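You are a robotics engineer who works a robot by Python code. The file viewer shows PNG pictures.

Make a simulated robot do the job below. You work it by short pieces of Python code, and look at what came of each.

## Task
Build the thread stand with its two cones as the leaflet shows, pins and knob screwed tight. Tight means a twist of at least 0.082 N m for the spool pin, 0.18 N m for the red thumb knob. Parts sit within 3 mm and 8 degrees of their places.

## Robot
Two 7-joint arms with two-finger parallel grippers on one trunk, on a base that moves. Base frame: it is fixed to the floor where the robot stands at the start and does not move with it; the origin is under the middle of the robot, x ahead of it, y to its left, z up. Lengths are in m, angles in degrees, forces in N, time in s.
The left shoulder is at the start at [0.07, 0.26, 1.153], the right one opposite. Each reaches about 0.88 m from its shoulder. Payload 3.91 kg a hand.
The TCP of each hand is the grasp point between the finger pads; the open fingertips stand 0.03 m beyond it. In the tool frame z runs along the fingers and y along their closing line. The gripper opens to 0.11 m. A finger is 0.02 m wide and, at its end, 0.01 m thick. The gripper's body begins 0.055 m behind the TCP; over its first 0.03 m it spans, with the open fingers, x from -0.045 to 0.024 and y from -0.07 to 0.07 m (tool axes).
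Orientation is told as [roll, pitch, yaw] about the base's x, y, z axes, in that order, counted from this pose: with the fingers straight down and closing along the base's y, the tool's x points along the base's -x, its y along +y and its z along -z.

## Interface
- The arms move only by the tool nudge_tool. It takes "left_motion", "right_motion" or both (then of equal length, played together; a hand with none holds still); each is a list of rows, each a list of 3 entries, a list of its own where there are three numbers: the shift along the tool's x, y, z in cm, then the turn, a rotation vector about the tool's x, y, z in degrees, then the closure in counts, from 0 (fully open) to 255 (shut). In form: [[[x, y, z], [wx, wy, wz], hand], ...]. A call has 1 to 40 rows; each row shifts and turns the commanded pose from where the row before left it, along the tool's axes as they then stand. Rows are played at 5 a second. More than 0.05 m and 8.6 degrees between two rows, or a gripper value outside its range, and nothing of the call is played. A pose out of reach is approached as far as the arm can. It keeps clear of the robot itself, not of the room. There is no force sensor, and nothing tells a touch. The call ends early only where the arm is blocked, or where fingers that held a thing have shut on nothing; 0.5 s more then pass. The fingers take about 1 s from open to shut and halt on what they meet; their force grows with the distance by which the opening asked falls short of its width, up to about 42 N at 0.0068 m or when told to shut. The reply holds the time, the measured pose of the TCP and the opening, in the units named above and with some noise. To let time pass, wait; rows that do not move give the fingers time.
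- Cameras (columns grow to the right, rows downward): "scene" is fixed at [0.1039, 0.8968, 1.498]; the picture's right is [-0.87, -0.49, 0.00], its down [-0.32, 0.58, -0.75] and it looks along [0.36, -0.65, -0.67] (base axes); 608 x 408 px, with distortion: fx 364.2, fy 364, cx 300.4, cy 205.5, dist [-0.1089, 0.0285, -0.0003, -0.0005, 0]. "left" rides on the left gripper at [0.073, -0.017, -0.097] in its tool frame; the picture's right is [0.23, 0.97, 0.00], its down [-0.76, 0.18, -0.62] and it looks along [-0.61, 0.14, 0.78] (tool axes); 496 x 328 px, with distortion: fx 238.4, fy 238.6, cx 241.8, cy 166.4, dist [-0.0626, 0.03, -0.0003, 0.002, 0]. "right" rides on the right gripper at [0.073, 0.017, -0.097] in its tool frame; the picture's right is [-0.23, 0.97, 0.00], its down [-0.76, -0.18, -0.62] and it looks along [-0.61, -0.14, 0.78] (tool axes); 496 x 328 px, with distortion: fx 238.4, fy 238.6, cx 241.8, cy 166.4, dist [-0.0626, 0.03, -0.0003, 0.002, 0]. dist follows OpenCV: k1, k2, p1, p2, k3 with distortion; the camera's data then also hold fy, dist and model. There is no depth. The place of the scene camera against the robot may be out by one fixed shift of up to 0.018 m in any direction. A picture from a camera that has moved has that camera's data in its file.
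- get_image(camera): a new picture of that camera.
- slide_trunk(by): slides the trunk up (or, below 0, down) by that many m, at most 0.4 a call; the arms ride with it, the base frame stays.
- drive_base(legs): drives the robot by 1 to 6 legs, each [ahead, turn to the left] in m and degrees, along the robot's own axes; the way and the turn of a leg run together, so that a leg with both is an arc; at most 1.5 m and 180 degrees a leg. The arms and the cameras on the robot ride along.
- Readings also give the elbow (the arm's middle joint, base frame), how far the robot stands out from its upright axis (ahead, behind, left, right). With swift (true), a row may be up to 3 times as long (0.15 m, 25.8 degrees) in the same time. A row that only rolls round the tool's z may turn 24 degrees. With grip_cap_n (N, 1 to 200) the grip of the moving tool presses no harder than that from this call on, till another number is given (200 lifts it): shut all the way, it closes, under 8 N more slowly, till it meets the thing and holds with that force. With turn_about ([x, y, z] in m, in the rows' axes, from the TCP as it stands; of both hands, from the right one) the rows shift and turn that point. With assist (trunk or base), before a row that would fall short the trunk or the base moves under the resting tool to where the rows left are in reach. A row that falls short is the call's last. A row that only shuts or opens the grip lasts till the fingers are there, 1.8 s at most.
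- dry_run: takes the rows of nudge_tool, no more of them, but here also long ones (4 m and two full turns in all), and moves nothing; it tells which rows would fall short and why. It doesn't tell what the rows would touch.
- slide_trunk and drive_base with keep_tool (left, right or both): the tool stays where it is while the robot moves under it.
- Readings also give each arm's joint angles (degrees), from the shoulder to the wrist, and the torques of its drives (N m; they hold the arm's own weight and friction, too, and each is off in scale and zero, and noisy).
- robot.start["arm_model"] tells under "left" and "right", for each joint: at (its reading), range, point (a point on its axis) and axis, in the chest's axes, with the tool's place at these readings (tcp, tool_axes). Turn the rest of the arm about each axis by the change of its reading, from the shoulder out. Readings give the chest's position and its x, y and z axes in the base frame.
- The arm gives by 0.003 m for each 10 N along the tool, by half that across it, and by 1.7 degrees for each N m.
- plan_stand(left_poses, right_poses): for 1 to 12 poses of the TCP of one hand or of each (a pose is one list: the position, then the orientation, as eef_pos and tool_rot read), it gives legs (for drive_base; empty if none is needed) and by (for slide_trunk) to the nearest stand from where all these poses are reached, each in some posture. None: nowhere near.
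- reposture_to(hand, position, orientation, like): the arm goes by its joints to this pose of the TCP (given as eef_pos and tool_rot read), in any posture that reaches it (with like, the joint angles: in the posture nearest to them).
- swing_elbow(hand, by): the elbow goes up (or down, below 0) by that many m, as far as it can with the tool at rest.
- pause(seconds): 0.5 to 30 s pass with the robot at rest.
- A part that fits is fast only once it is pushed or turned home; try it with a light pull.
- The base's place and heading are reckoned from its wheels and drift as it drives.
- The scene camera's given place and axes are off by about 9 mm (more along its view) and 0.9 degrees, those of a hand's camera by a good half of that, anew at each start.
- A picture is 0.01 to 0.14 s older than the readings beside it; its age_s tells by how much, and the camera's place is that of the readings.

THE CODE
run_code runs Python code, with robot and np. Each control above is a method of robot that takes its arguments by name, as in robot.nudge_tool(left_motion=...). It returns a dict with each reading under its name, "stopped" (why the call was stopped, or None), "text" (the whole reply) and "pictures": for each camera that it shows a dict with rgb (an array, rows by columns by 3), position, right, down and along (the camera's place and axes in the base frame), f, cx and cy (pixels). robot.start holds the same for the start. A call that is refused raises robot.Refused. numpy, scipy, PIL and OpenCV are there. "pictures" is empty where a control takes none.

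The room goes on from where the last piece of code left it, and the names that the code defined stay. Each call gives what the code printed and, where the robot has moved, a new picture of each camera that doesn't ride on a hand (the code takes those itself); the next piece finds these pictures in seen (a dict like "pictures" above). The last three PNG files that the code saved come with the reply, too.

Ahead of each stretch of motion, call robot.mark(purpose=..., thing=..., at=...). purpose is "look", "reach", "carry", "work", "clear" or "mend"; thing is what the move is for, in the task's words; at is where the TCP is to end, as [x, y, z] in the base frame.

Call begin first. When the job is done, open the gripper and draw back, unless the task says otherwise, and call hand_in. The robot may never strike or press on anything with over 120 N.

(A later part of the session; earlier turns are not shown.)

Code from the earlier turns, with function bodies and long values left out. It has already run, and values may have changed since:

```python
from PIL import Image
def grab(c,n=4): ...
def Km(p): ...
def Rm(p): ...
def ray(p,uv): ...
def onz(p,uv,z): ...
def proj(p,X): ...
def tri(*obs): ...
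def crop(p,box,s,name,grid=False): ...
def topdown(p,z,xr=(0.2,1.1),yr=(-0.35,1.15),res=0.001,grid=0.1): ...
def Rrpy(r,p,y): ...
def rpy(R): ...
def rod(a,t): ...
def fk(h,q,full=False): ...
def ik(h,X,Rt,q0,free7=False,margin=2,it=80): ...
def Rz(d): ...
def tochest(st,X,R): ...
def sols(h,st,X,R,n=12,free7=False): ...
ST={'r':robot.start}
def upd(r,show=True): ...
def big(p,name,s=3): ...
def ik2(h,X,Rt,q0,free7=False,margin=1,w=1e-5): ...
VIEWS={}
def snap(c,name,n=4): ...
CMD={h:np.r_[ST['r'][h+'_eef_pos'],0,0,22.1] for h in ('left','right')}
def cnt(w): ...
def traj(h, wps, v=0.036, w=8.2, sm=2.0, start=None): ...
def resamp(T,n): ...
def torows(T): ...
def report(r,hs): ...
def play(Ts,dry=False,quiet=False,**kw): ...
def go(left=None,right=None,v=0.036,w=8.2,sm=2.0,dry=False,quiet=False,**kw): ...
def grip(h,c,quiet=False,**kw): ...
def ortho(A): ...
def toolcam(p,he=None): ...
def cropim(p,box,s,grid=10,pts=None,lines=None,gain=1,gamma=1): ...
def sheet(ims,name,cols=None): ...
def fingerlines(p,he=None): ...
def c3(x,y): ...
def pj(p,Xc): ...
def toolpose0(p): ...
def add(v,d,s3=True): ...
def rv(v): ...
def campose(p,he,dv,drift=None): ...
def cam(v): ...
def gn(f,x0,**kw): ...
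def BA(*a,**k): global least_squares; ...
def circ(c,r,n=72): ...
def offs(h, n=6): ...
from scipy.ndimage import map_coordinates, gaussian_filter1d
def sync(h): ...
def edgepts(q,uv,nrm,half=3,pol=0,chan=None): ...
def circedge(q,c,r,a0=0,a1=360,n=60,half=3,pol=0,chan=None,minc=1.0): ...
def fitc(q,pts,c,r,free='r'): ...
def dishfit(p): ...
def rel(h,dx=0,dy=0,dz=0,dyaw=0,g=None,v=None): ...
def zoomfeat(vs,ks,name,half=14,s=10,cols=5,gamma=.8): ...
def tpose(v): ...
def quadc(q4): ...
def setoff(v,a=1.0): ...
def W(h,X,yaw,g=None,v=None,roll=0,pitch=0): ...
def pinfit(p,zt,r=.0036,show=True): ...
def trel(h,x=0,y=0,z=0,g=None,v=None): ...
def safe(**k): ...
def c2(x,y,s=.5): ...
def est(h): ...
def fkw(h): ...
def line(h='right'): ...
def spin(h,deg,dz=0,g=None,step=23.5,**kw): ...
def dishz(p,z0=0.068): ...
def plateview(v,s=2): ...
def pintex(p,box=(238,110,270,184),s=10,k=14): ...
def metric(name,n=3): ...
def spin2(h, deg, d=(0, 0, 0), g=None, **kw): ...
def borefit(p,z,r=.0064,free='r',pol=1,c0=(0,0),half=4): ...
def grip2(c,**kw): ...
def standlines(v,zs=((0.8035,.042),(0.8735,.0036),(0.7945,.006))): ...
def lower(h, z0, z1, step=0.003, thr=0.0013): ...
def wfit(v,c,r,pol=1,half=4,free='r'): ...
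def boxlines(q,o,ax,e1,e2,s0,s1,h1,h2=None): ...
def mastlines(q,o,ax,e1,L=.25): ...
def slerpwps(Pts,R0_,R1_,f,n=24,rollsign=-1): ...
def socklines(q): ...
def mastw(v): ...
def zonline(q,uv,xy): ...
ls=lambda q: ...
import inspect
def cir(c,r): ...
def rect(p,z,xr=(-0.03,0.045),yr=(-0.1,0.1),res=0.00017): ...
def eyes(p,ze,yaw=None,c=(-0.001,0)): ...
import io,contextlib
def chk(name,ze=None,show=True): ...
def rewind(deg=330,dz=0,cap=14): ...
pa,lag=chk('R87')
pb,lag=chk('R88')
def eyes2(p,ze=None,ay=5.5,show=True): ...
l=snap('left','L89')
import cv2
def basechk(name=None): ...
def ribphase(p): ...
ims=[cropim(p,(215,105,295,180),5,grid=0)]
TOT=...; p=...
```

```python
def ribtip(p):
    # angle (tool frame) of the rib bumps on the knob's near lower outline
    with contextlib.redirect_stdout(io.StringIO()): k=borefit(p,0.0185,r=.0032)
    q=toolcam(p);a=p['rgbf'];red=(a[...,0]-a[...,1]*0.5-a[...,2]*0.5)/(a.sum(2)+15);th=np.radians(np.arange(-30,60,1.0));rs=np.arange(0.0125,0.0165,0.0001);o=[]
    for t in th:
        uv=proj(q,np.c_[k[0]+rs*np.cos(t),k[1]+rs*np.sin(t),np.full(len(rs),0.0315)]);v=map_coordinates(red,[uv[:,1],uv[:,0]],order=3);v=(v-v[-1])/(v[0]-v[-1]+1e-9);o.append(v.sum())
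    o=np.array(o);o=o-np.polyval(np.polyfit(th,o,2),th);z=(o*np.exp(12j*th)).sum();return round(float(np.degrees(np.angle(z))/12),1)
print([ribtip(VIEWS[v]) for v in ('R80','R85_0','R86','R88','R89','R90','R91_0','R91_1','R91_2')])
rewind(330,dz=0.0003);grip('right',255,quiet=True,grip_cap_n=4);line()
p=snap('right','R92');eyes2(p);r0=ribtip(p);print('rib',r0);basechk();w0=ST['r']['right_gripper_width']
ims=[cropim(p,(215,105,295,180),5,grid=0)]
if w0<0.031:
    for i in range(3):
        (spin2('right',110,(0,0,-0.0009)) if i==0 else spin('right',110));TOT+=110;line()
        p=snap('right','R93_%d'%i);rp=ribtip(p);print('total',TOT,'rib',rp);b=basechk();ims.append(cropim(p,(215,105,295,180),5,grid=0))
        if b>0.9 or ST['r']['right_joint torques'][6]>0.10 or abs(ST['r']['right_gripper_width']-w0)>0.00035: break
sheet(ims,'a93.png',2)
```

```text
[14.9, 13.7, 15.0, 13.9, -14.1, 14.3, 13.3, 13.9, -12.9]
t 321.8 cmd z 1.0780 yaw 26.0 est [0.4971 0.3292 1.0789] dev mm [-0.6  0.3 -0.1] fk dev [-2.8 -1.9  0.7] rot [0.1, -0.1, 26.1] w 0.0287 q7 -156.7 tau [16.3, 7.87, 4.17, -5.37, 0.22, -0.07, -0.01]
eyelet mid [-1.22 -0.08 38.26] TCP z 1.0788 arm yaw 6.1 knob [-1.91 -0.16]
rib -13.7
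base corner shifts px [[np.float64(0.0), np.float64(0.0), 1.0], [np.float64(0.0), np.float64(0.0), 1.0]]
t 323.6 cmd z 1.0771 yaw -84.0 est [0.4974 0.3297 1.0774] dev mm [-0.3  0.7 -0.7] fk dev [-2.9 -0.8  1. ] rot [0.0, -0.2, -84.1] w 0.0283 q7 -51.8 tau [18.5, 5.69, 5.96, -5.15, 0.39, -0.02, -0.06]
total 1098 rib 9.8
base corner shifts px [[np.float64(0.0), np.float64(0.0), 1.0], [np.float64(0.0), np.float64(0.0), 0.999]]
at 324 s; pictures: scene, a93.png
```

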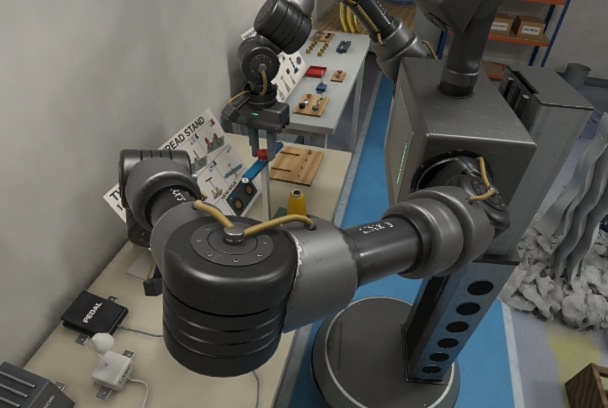

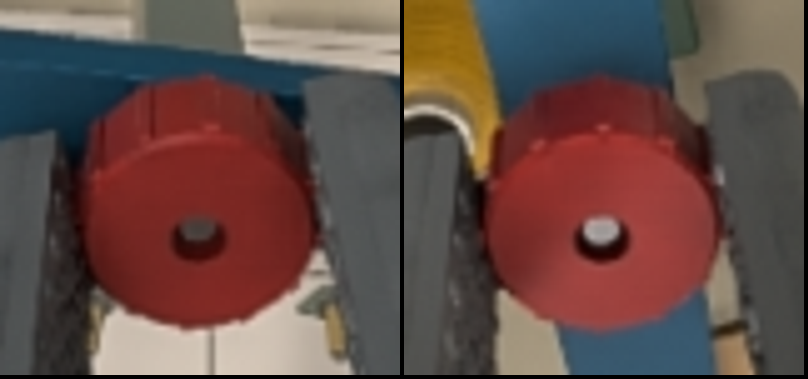

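```python
w0=ST['r']['right_gripper_width']
for i in range(1,3):
    spin('right',110);TOT+=110;line()
    p=snap('right','R93_%d'%i);rp=ribtip(p);print('total',TOT,'rib',rp);b=basechk();ims.append(cropim(p,(215,105,295,180),5,grid=0))
    if b>0.9 or ST['r']['right_joint torques'][6]>0.10 or abs(ST['r']['right_gripper_width']-w0)>0.00035: break
sheet(ims,'a94.png',2)
s=snap('scene','S94')
sheet([cropim(VIEWS[v],(245,140,280,175),14,grid=5) for v in ('S88','S94')],'s94.png',2)
```

```text
t 324.9 cmd z 1.0771 yaw -194.0 est [0.497  0.3295 1.0784] dev mm [-0.7  0.5  0.3] fk dev [-3.1 -1.1  0.9] rot [-0.1, -0.1, 165.8] w 0.0283 q7 54.6 tau [18.56, 5.6, 7.09, -4.52, 0.23, 0.0, -0.05]
total 1208 rib 11.7
base corner shifts px [[np.float64(0.0), np.float64(0.0), 1.0], [np.float64(0.0), np.float64(0.0), 1.0]]
t 326.4 cmd z 1.0771 yaw -304.0 est [0.4967 0.3292 1.0776] dev mm [-1.   0.2 -0.5] fk dev [-3.2 -1.6  1.1] rot [-0.2, -0.1, 56.0] w 0.0283 q7 162.4 tau [19.99, 4.61, 7.59, -4.1, 0.18, -0.11, -0.03]
total 1318 rib 13.6
base corner shifts px [[np.float64(0.2), np.float64(0.0), 1.0], [np.float64(0.2), np.float64(0.0), 0.999]]
at 326 s; pictures: scene, a94.png, s94.png
```

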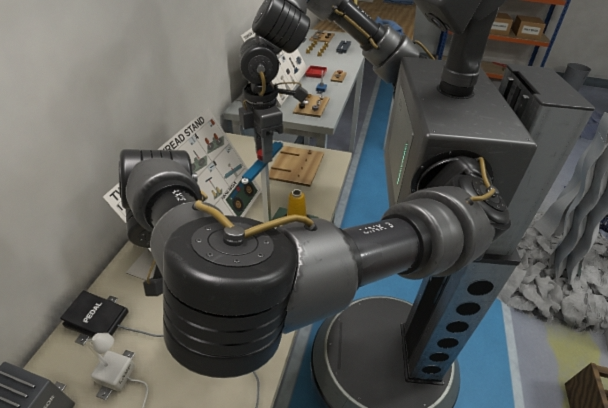

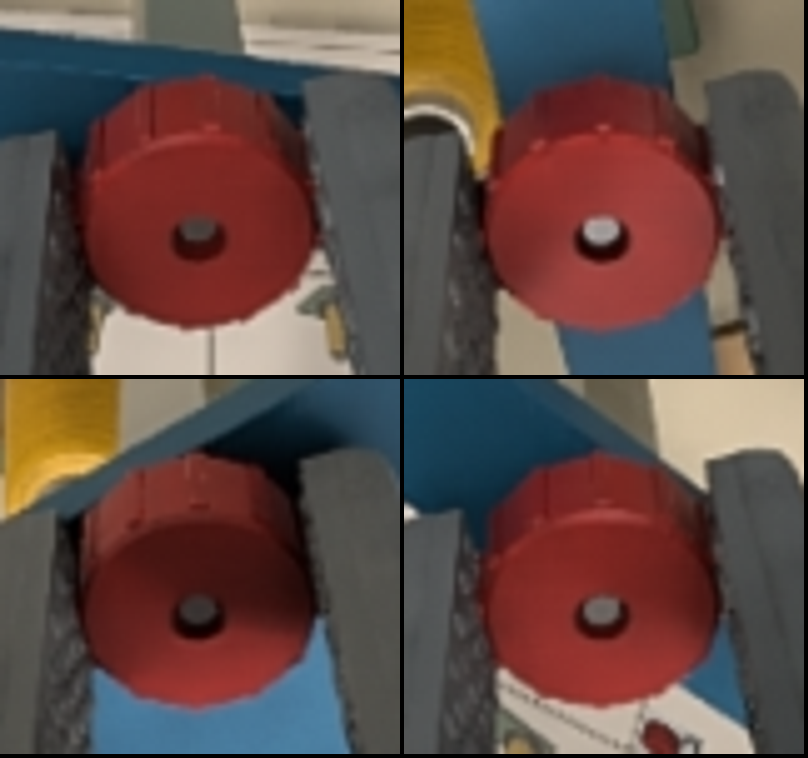

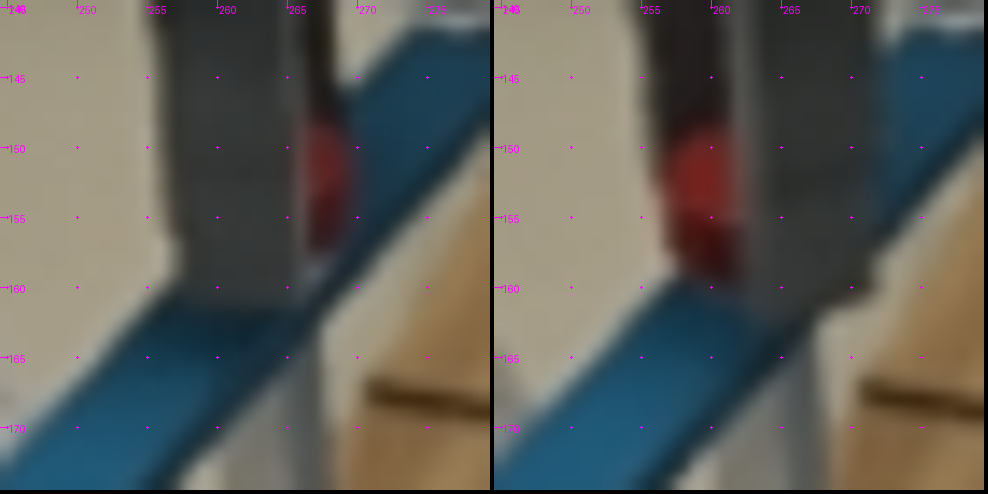

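```python
rewind(216,dz=0.0003);grip('right',255,quiet=True,grip_cap_n=4);line()
p=snap('right','R95');print('rib',ribtip(p));w0=ST['r']['right_gripper_width']
ims=[cropim(p,(215,105,295,180),5,grid=0)]
if w0<0.031:
    for i,d in enumerate((118,23,23)):
        (spin2('right',d,(0,0,-0.0009)) if i==0 else spin('right',d));TOT+=d;line()
        p=snap('right','R96_%d'%i);rp=ribtip(p);print('total',TOT,'rib',rp);b=basechk();ims.append(cropim(p,(215,105,295,180),5,grid=0))
        if b>0.9 or ST['r']['right_joint torques'][6]>0.09 or abs(ST['r']['right_gripper_width']-w0)>0.00035: break
sheet(ims,'a96.png',2)
```

```text
t 331.3 cmd z 1.0774 yaw -88.0 est [0.4974 0.3297 1.0777] dev mm [-0.3  0.7 -0.7] fk dev [-3.4 -1.   0.8] rot [0.1, 0.1, -88.2] w 0.0285 q7 -46.0 tau [17.68, 6.99, 5.5, -5.0, 0.31, -0.01, 0.02]
rib -11.7
t 332.9 cmd z 1.0765 yaw -206.0 est [0.497  0.329  1.0768] dev mm [-0.7  0.1 -0.7] fk dev [-3.3 -1.1  1.1] rot [0.1, 0.3, 154.0] w 0.0285 q7 67.2 tau [19.1, 4.77, 6.86, -4.92, 0.33, -0.01, 0.05]
total 1436 rib -13.3
base corner shifts px [[np.float64(-0.2), np.float64(0.0), 0.999], [np.float64(0.0), np.float64(0.0), 1.0]]
t 333.8 cmd z 1.0765 yaw -229.0 est [0.497  0.3291 1.0775] dev mm [-0.7  0.1  0. ] fk dev [-3.1 -1.3  0.8] rot [-0.4, 0.1, 131.1] w 0.0297 q7 89.3 tau [19.13, 4.92, 7.14, -4.29, 0.12, 0.02, 0.1]
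total 1459 rib 3.1
base corner shifts px [[np.float64(0.2), np.float64(0.0), 0.999], [np.float64(0.2), np.float64(0.2), 0.999]]
at 334 s; pictures: scene, a96.png
```

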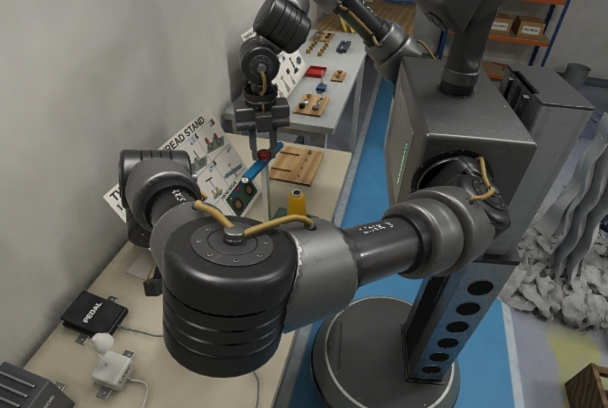

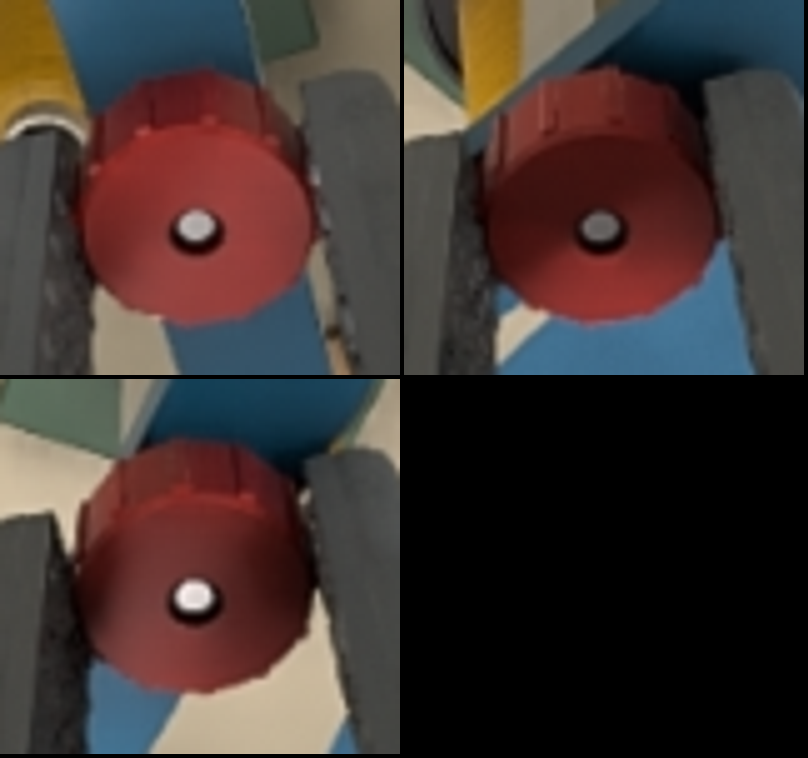

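```python
print([k for k in robot.get_image(camera='right').keys()])
def tq(n=4):
    v=[ST['r']['right_joint torques'][6]]
    for i in range(n):
        r=robot.get_image(camera='right')
        if 'right_joint torques' not in r: r=robot.pause(seconds=0.5)
        v.append(r['right_joint torques'][6])
    print('wrist torque',v,'mean %.3f'%np.mean(v));return np.mean(v)
ims=[cropim(p,(215,105,295,180),5,grid=0)]
for i in range(3):
    spin('right',4,grip_cap_n=12);TOT+=4;line();t=tq(2)
    p=snap('right','R97_%d'%i);rp=ribtip(p);print('total',TOT,'rib',rp);b=basechk();ims.append(cropim(p,(215,105,295,180),5,grid=0))
    if b>0.9 or t>0.27: break
sheet(ims,'a97.png',2)
sheet([cropim(VIEWS['R96_1'],(50,0,450,220),2,grid=20),cropim(p,(50,0,450,220),2,grid=20)],'b97.png',1)
```

```text
['stopped', 'text', 'taken', 'pictures']
t 334.4 cmd z 1.0765 yaw -233.0 est [0.4979 0.3291 1.0775] dev mm [0.2 0.1 0. ] fk dev [-3.1 -0.8  1. ] rot [-0.3, 0.1, 127.1] w 0.0294 q7 93.3 tau [18.91, 5.13, 6.93, -4.48, 0.13, 0.09, 0.2]
wrist torque [0.2, 0.11, 0.09] mean 0.133
total 1463 rib 3.2
base corner shifts px [[np.float64(0.0), np.float64(0.0), 1.0], [np.float64(0.0), np.float64(0.0), 0.999]]
t 336.0 cmd z 1.0765 yaw -237.0 est [0.497  0.3292 1.0772] dev mm [-0.7  0.2 -0.3] fk dev [-2.8 -0.8  1.1] rot [-0.2, 0.2, 123.2] w 0.0295 q7 96.9 tau [18.76, 4.93, 7.27, -5.1, 0.08, -0.03, 0.16]
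wrist torque [0.16, 0.14, 0.07] mean 0.123
total 1467 rib -0.5
base corner shifts px [[np.float64(0.0), np.float64(0.0), 1.0], [np.float64(0.0), np.float64(0.0), 1.0]]
t 337.5 cmd z 1.0765 yaw -241.0 est [0.4976 0.3292 1.0769] dev mm [-0.1  0.2 -0.6] fk dev [-2.7 -1.1  1. ] rot [-0.2, 0.1, 119.1] w 0.0294 q7 100.9 tau [18.84, 5.22, 7.38, -4.39, -0.04, -0.03, 0.15]
wrist torque [0.15, 0.11, 0.08] mean 0.113
total 1471 rib -3.8
base corner shifts px [[np.float64(0.0), np.float64(0.0), 1.0], [np.float64(0.0), np.float64(0.2), 0.999]]
at 339 s; pictures: scene, a97.png, b97.png
```

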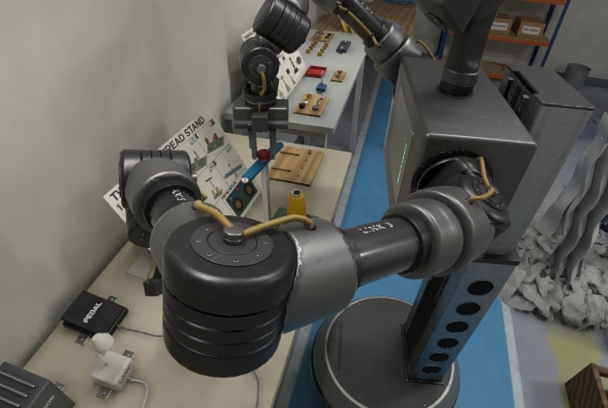

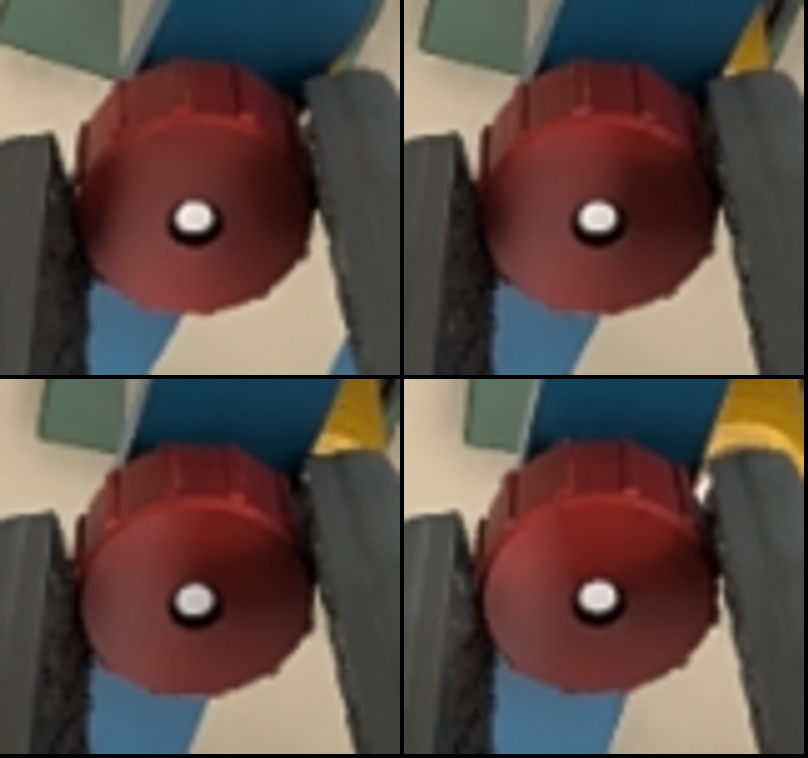

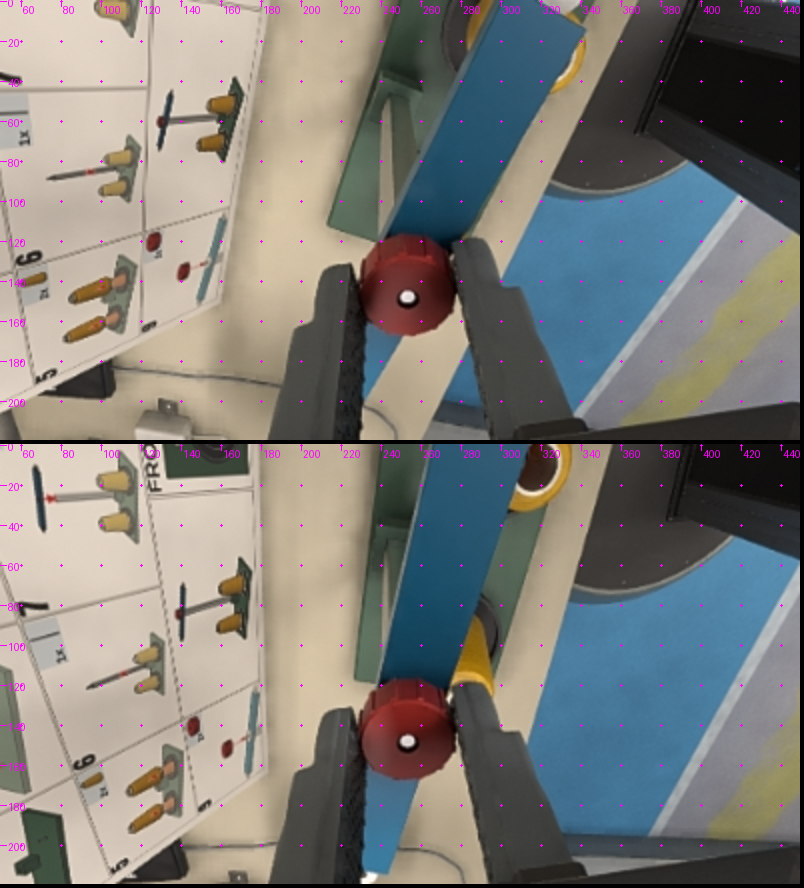

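```python
ims=[cropim(p,(215,105,295,180),5,grid=0)]
for i in range(3):
    spin('right',6,grip_cap_n=26);TOT+=6;line();t=ST['r']['right_joint torques'][6]
    p=snap('right','R98_%d'%i);rp=ribtip(p);print('total',TOT,'rib',rp);b=basechk();ims.append(cropim(p,(215,105,295,180),5,grid=0))
    if b>0.9 or t>0.30: break
sheet(ims,'a98.png',2)
sheet([cropim(p,(50,0,450,220),2,grid=20),cropim(VIEWS['Ltmp'],(160,90,260,220),4,grid=10)],'b98.png',2)
```

```text
t 339.3 cmd z 1.0765 yaw -247.0 est [0.4977 0.3295 1.0773] dev mm [-0.   0.6 -0.2] fk dev [-2.9 -1.   1.3] rot [-0.3, 0.1, 113.2] w 0.0285 q7 106.6 tau [18.67, 4.85, 7.24, -4.94, 0.13, 0.06, 0.09]
total 1477 rib -11.0
base corner shifts px [[np.float64(0.0), np.float64(0.0), 1.0], [np.float64(0.0), np.float64(0.0), 1.0]]
t 340.2 cmd z 1.0765 yaw -253.0 est [0.4968 0.3289 1.0773] dev mm [-0.9 -0.  -0.2] fk dev [-3.  -1.4  1. ] rot [-0.3, 0.1, 107.3] w 0.0279 q7 112.3 tau [19.36, 5.61, 6.91, -4.22, 0.03, 0.07, 0.04]
total 1483 rib 13.8
base corner shifts px [[np.float64(0.0), np.float64(0.0), 1.0], [np.float64(0.0), np.float64(0.0), 0.999]]
t 340.8 cmd z 1.0765 yaw -259.0 est [0.4971 0.3286 1.0777] dev mm [-0.6 -0.3  0.2] fk dev [-3.9 -1.5  0.5] rot [-0.3, 0.2, 101.6] w 0.0279 q7 118.0 tau [18.71, 5.28, 7.21, -3.88, 0.16, 0.22, 0.3]
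total 1489 rib 12.4
base corner shifts px [[np.float64(-0.2), np.float64(0.2), 0.999], [np.float64(0.0), np.float64(0.2), 0.999]]
at 341 s; pictures: scene, a98.png, b98.png
```

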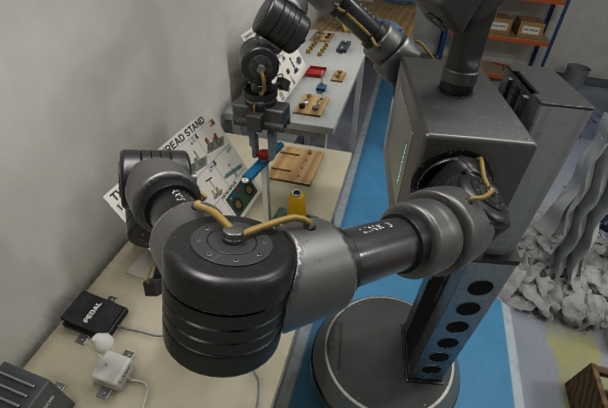

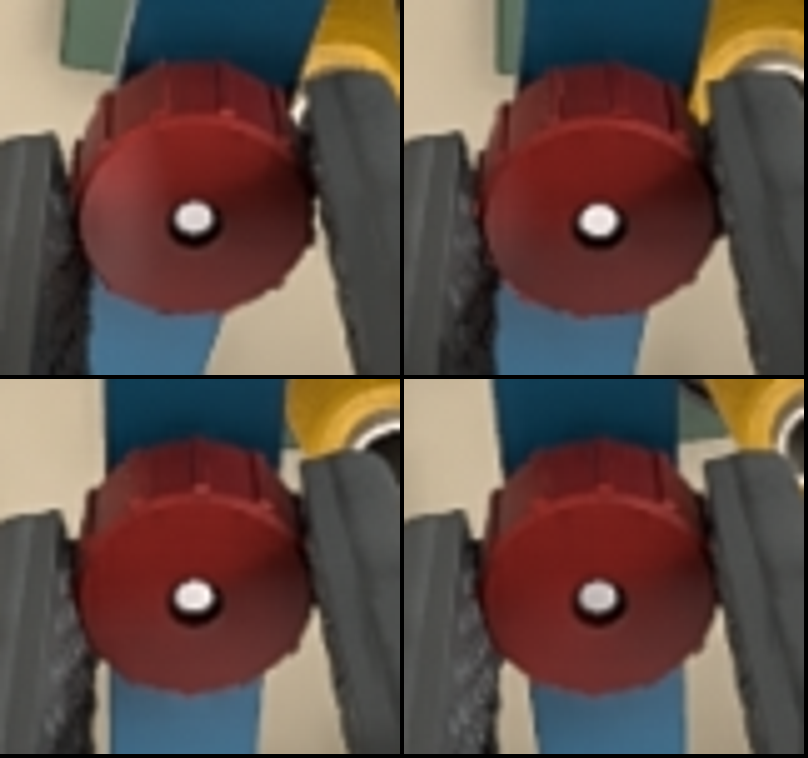

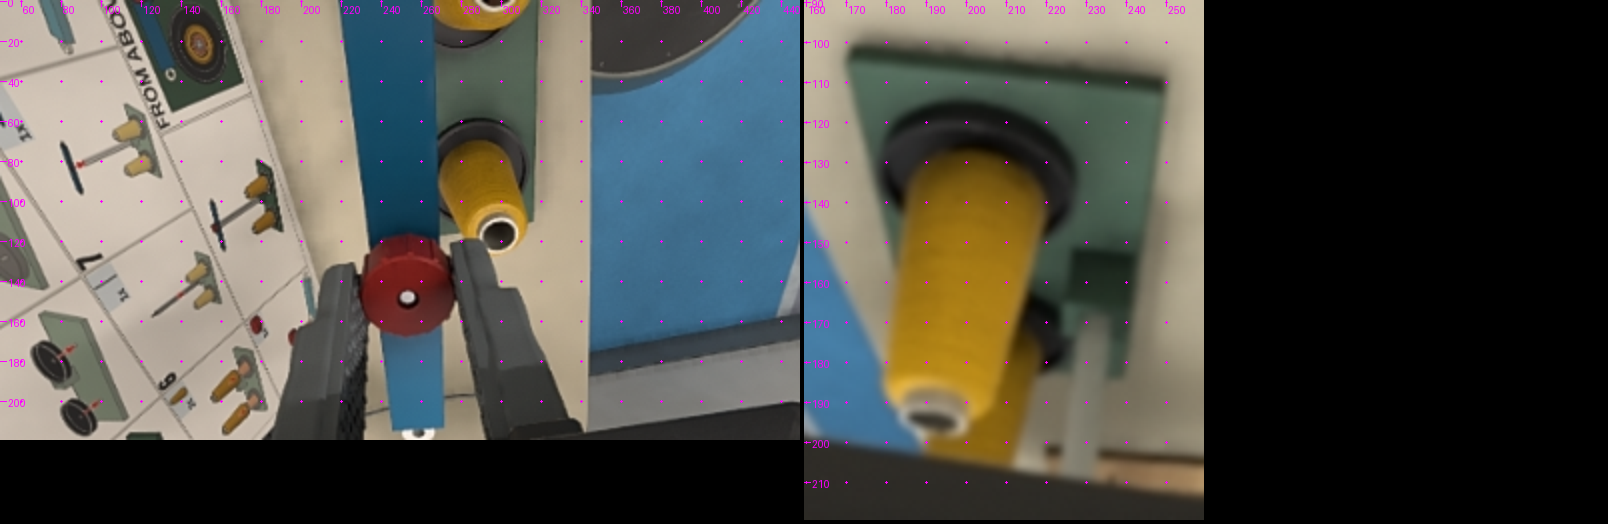

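```python
spin('right',3.5,grip_cap_n=26);TOT+=3.5;line()
p=snap('right','R99');rp=ribtip(p);print('total',TOT,'rib',rp);b=basechk('L99');s=snap('scene','S99')
sheet([cropim(p,(50,0,450,220),2,grid=20),cropim(VIEWS['L99'],(160,90,260,220),4,grid=10)],'b99.png',2)
sheet([cropim(VIEWS[v],(230,130,325,230),6,grid=10) for v in ('S76','S99')],'s99.png',2)
borefit(p,0.019,r=.0032)
```

```text
t 341.4 cmd z 1.0765 yaw -262.5 est [0.4976 0.3295 1.0781] dev mm [-0.1  0.6  0.6] fk dev [-3.3 -0.8  1.4] rot [-0.2, 0.1, 97.9] w 0.0279 q7 121.6 tau [18.75, 4.99, 7.35, -4.79, 0.03, 0.17, 0.31]
total 1492.5 rib 11.7
base corner shifts px [[np.float64(0.0), np.float64(0.0), 1.0], [np.float64(0.0), np.float64(0.0), 0.999]]
right circle in tool mm [ 0.42 -0.22 19.  ] r 3.53 0.19
at 341 s; pictures: scene, b99.png, s99.png
```

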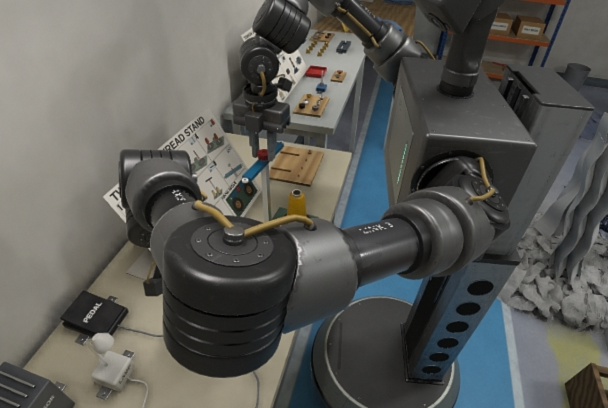

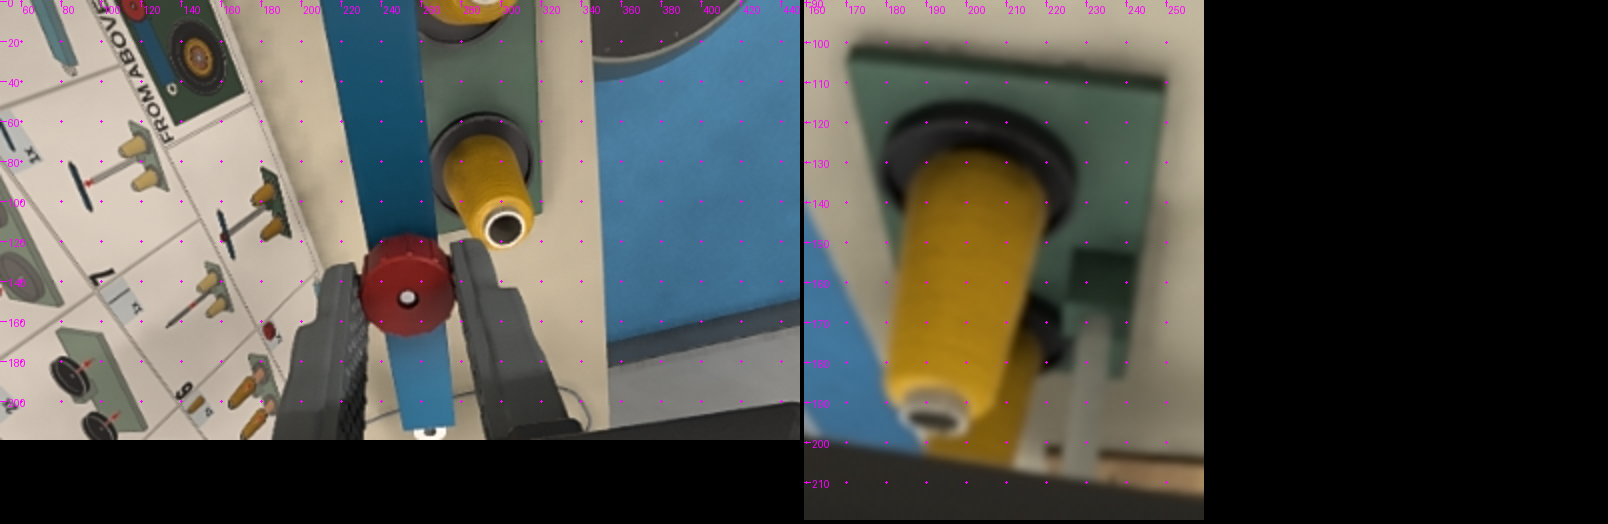

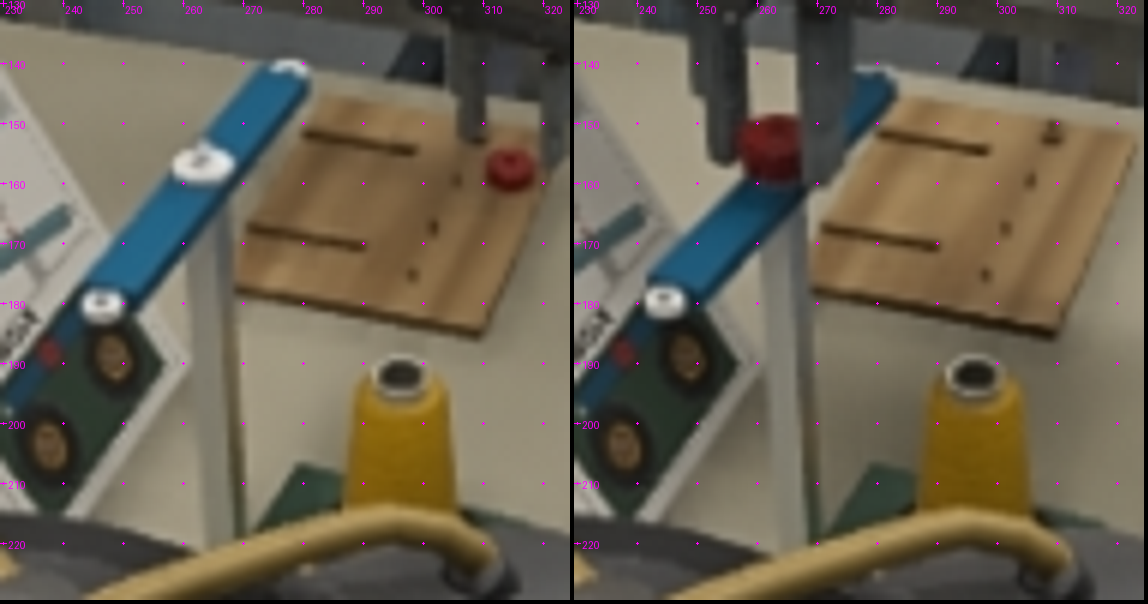

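```python
def armyaw(v):
    p=VIEWS[v];q=toolcam(p);z=p['tcp'][2]-1.0415;a=p['rgbf'];blue=(a[...,2]-a[...,0])/(a.sum(2)+15)
    ang=np.radians(p['rot'][2]-5.5);d=np.array([np.sin(ang),-np.cos(ang)]);n=np.array([-d[1],d[0]]);res=[]
    for sg in (1,-1):
        pts=[]
        for s_ in list(np.arange(0.02,0.07,0.003))+list(np.arange(-0.072,-0.04,0.003)):
            ts=np.arange(0.004,0.02,0.0001);X=d*s_+sg*n*ts[:,None];uv=proj(q,np.c_[X,np.full(len(ts),z)])
            if uv[:,1].min()<1: continue
            b=map_coordinates(blue,[uv[:,1],uv[:,0]],order=3);g=np.gradient(gaussian_filter1d(b,3));i=g.argmin()
            if b[0]>0.2 and 3<i<len(ts)-4: pts.append((s_,sg*ts[i]))
        pts=np.array(pts)
        if len(pts)>8:
            f=np.polyfit(pts[:,0],pts[:,1],1);res.append((round(p['rot'][2]-np.degrees(ang+np.arctan(f[0])),2),round(f[1]*1e3,1),len(pts),round(np.std(pts[:,1]-np.polyval(f,pts[:,0]))*1e3,2)))
    print(v,p['rot'][2],[tuple(float(x) for x in r) for r in res])
for v in ('R96_1','R97_2','R98_0','R98_1','R98_2','R99'): armyaw(v)
```

```text
R96_1 131.1 [(4.2, 10.7, 19.0, 0.42), (5.74, -10.3, 17.0, 0.42)]
R97_2 119.1 [(4.31, 10.8, 28.0, 0.24), (7.54, -8.4, 24.0, 0.76)]
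R98_0 113.2 [(4.24, 10.9, 28.0, 0.22), (4.8, -10.5, 28.0, 0.3)]
R98_1 107.3 [(4.46, 10.9, 28.0, 0.22), (4.59, -10.9, 28.0, 0.21)]
R98_2 101.6 [(4.06, 10.9, 28.0, 0.26), (4.13, -10.8, 28.0, 0.13)]
R99 97.9 [(3.89, 10.9, 28.0, 0.08), (3.79, -10.8, 28.0, 0.1)]
at 341 s; pictures: none, as the robot has not moved
```

```python
w_=trel('right',-0.0018,0,0);w_[5]+=4.0
go(right=[w_],v=0.003,w=4,sm=0.5,quiet=True,grip_cap_n=26);line()
p=snap('right','R100');armyaw('R100');print('rib',ribtip(p))
end=[0.50,0.20,1.18]
robot.mark(purpose='clear',thing='red thumb knob',at=end)
grip('right',cnt(0.05),quiet=True);line()
p=snap('right','R101');armyaw('R101');print('rib',ribtip(p));borefit(p,0.0185,r=.0032)
if ST['r']['right_gripper_width']>0.045:
    safe(right=[rel('right',dz=0.04,v=0.025),end+[0,0,CMD['right'][5],cnt(0.085)]],v=0.036)
p=snap('right','R102');s=snap('scene','S102');basechk('L102')
cropim(p,(0,0,496,328),2,grid=0).save('a102.png')
sheet([cropim(VIEWS[v],(230,130,325,230),6,grid=10) for v in ('S76','S102')],'s102.png',2)
sheet([cropim(VIEWS[v],(160,90,260,220),5,grid=10) for v in ('L76','L102')],'l102.png',2)
```

```text
t 342.0 cmd z 1.0765 yaw -258.5 est [0.4967 0.3302 1.0773] dev mm [-0.8 -0.6 -0.2] fk dev [-3.8 -1.7  1.4] rot [-0.3, 0.3, 101.3] w 0.0278 q7 118.2 tau [19.46, 4.54, 7.41, -4.45, 0.42, -0.19, 0.01]
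R100 101.3 [(7.48, 10.9, 28.0, 0.14), (7.44, -10.8, 28.0, 0.11)]
rib 11.5
t 342.7 cmd z 1.0765 yaw -258.5 est [0.4968 0.3311 1.0774] dev mm [-0.6  0.3 -0.1] fk dev [-3.9 -1.5  1.4] rot [-0.1, -0.2, 101.4] w 0.0497 q7 118.2 tau [18.89, 5.26, 7.44, -4.53, 0.29, -0.13, 0.01]
R101 101.4 [(7.61, 9.7, 28.0, 0.12), (7.6, -12.0, 28.0, 0.1)]
rib 11.8
right circle in tool mm [ 1.2  -1.37 18.5 ] r 3.52 0.15
8 rows: every row is in reach
t 345.0 stopped None
right cmd [   0.5     0.2     1.18    0.     -0.   -258.5 ] err mm [-1.8 -2.   0.1] deg [-0.1  0.1 -0.1] w 0.0859 
   q [145.0, 21.8, -101.0, 119.5, -71.3, 49.1, 111.8] tau [14.72, 0.43, 6.42, -5.18, 0.29, -0.11, 0.06] chest z 1.1535
base corner shifts px [[np.float64(0.2), np.float64(0.0), 0.999], [np.float64(0.0), np.float64(0.0), 0.999]]
at 345 s; pictures: scene, a102.png, s102.png, l102.png
```

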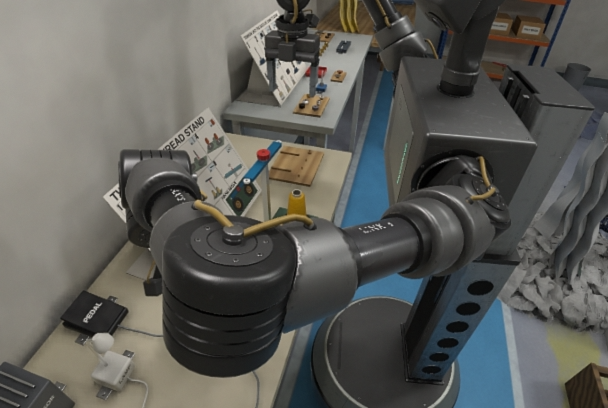

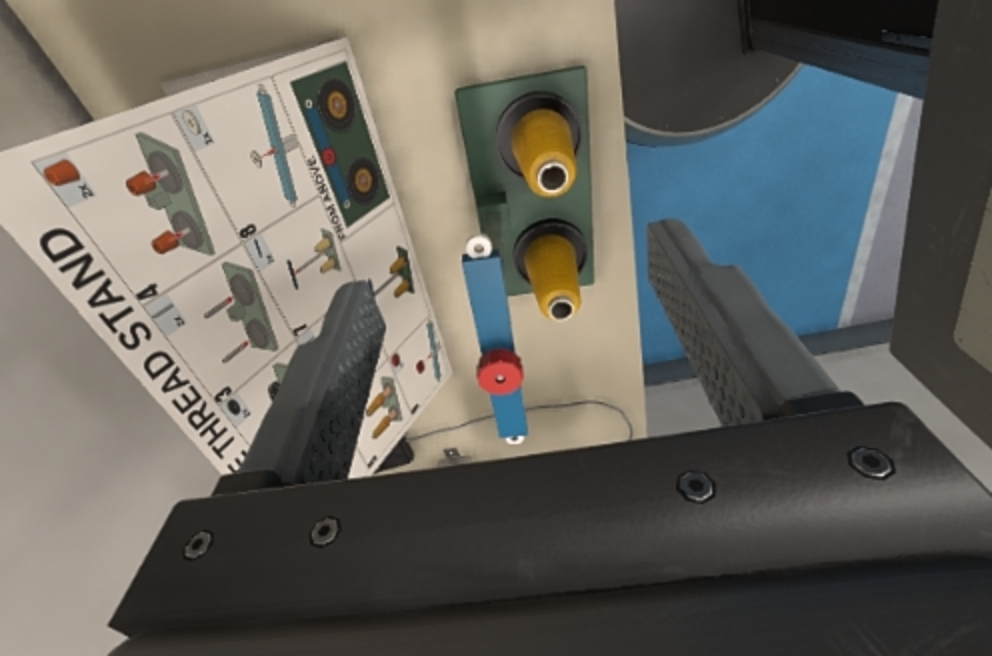

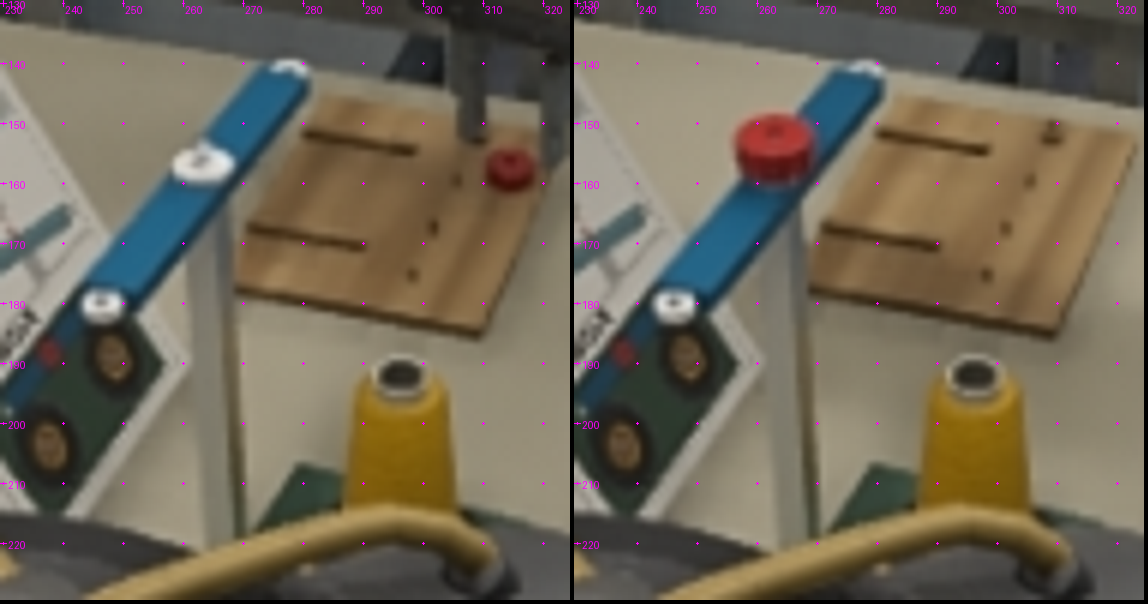

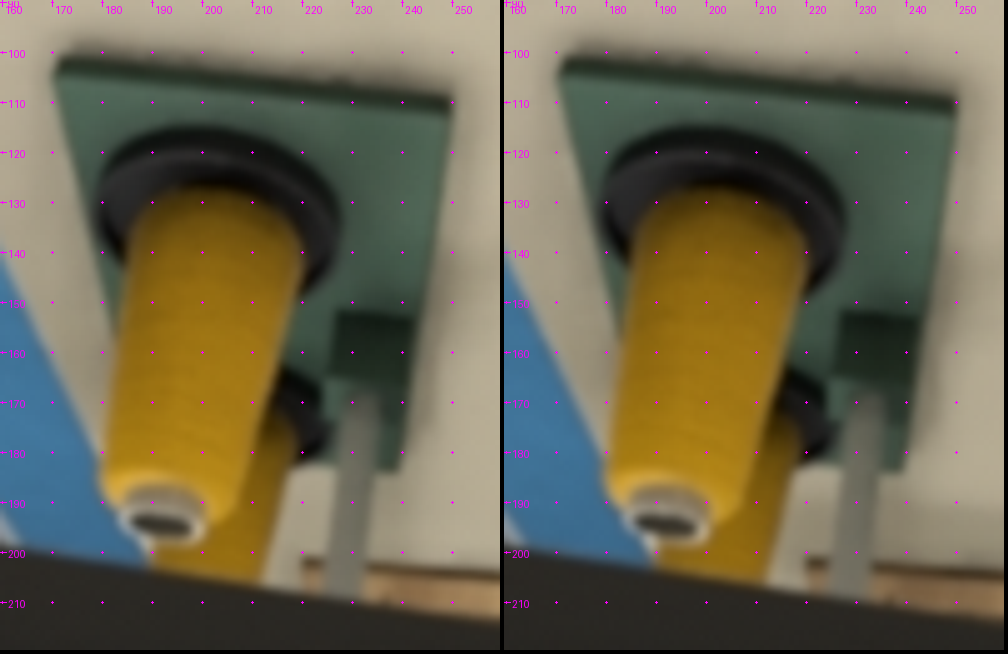

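```python
s0=Image.fromarray(np.array(robot.start['pictures']['scene']['rgb']).astype(np.uint8)).resize((1216,816),Image.BICUBIC)
sheet([s0,cropim(VIEWS['S102'],(0,0,608,408),2,grid=0)],'final_cmp.png',1)
cropim(VIEWS['R102'],(130,20,320,240),5,grid=0).save('final_top.png')
print(ST['r']['left_gripper_width'],ST['r']['right_gripper_width'],ST['r']['left_eef_pos'],ST['r']['right_eef_pos'])
```

```text
0.1074 0.0859 [0.4603, 0.6013, 0.9791] [0.4982, 0.198, 1.1801]
at 345 s; pictures: final_cmp.png, final_top.png
```

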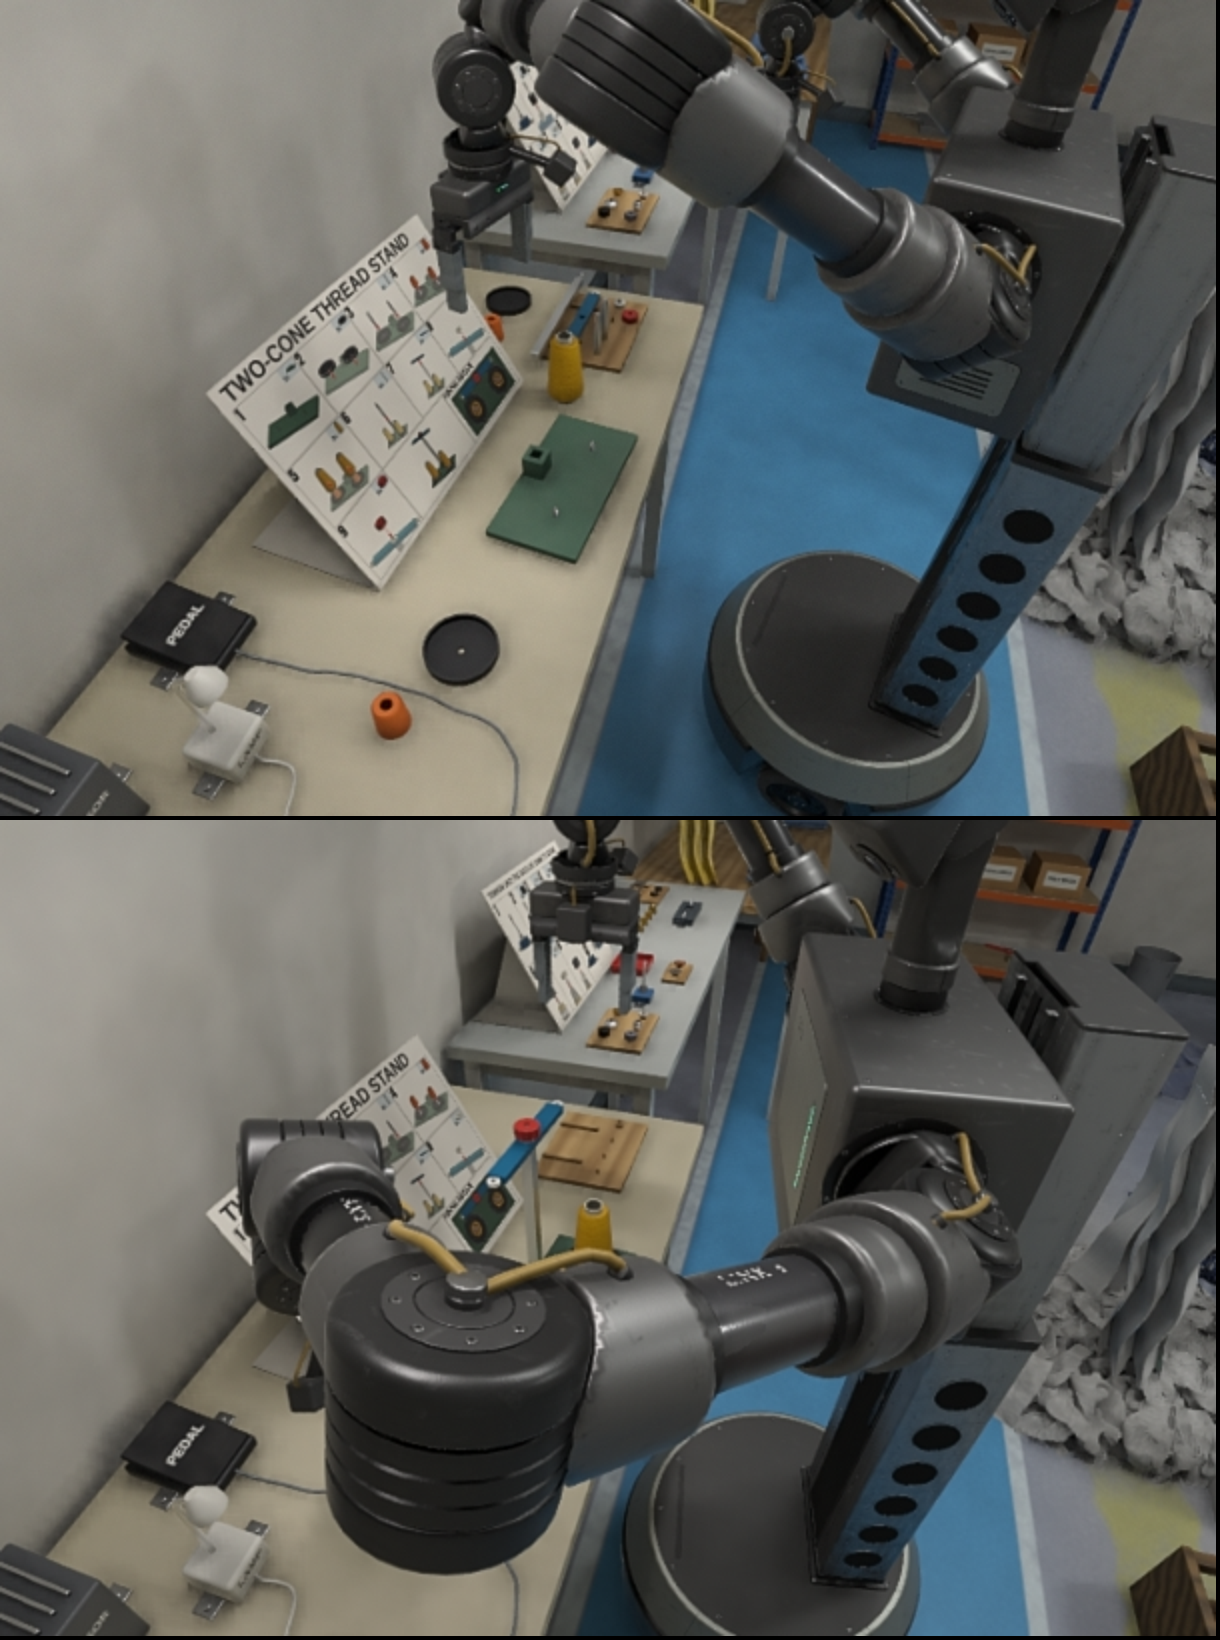

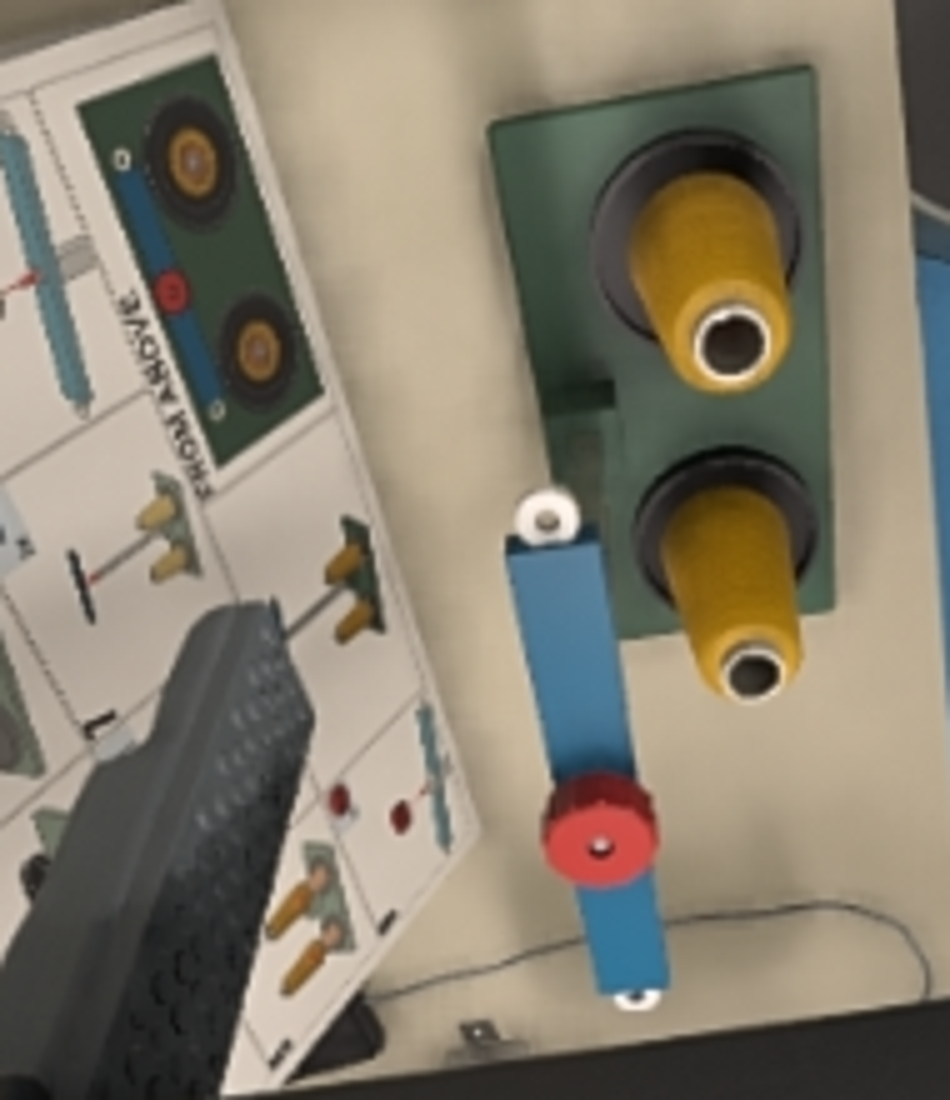

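Request:
hand_in()

```text
Handed in.
```

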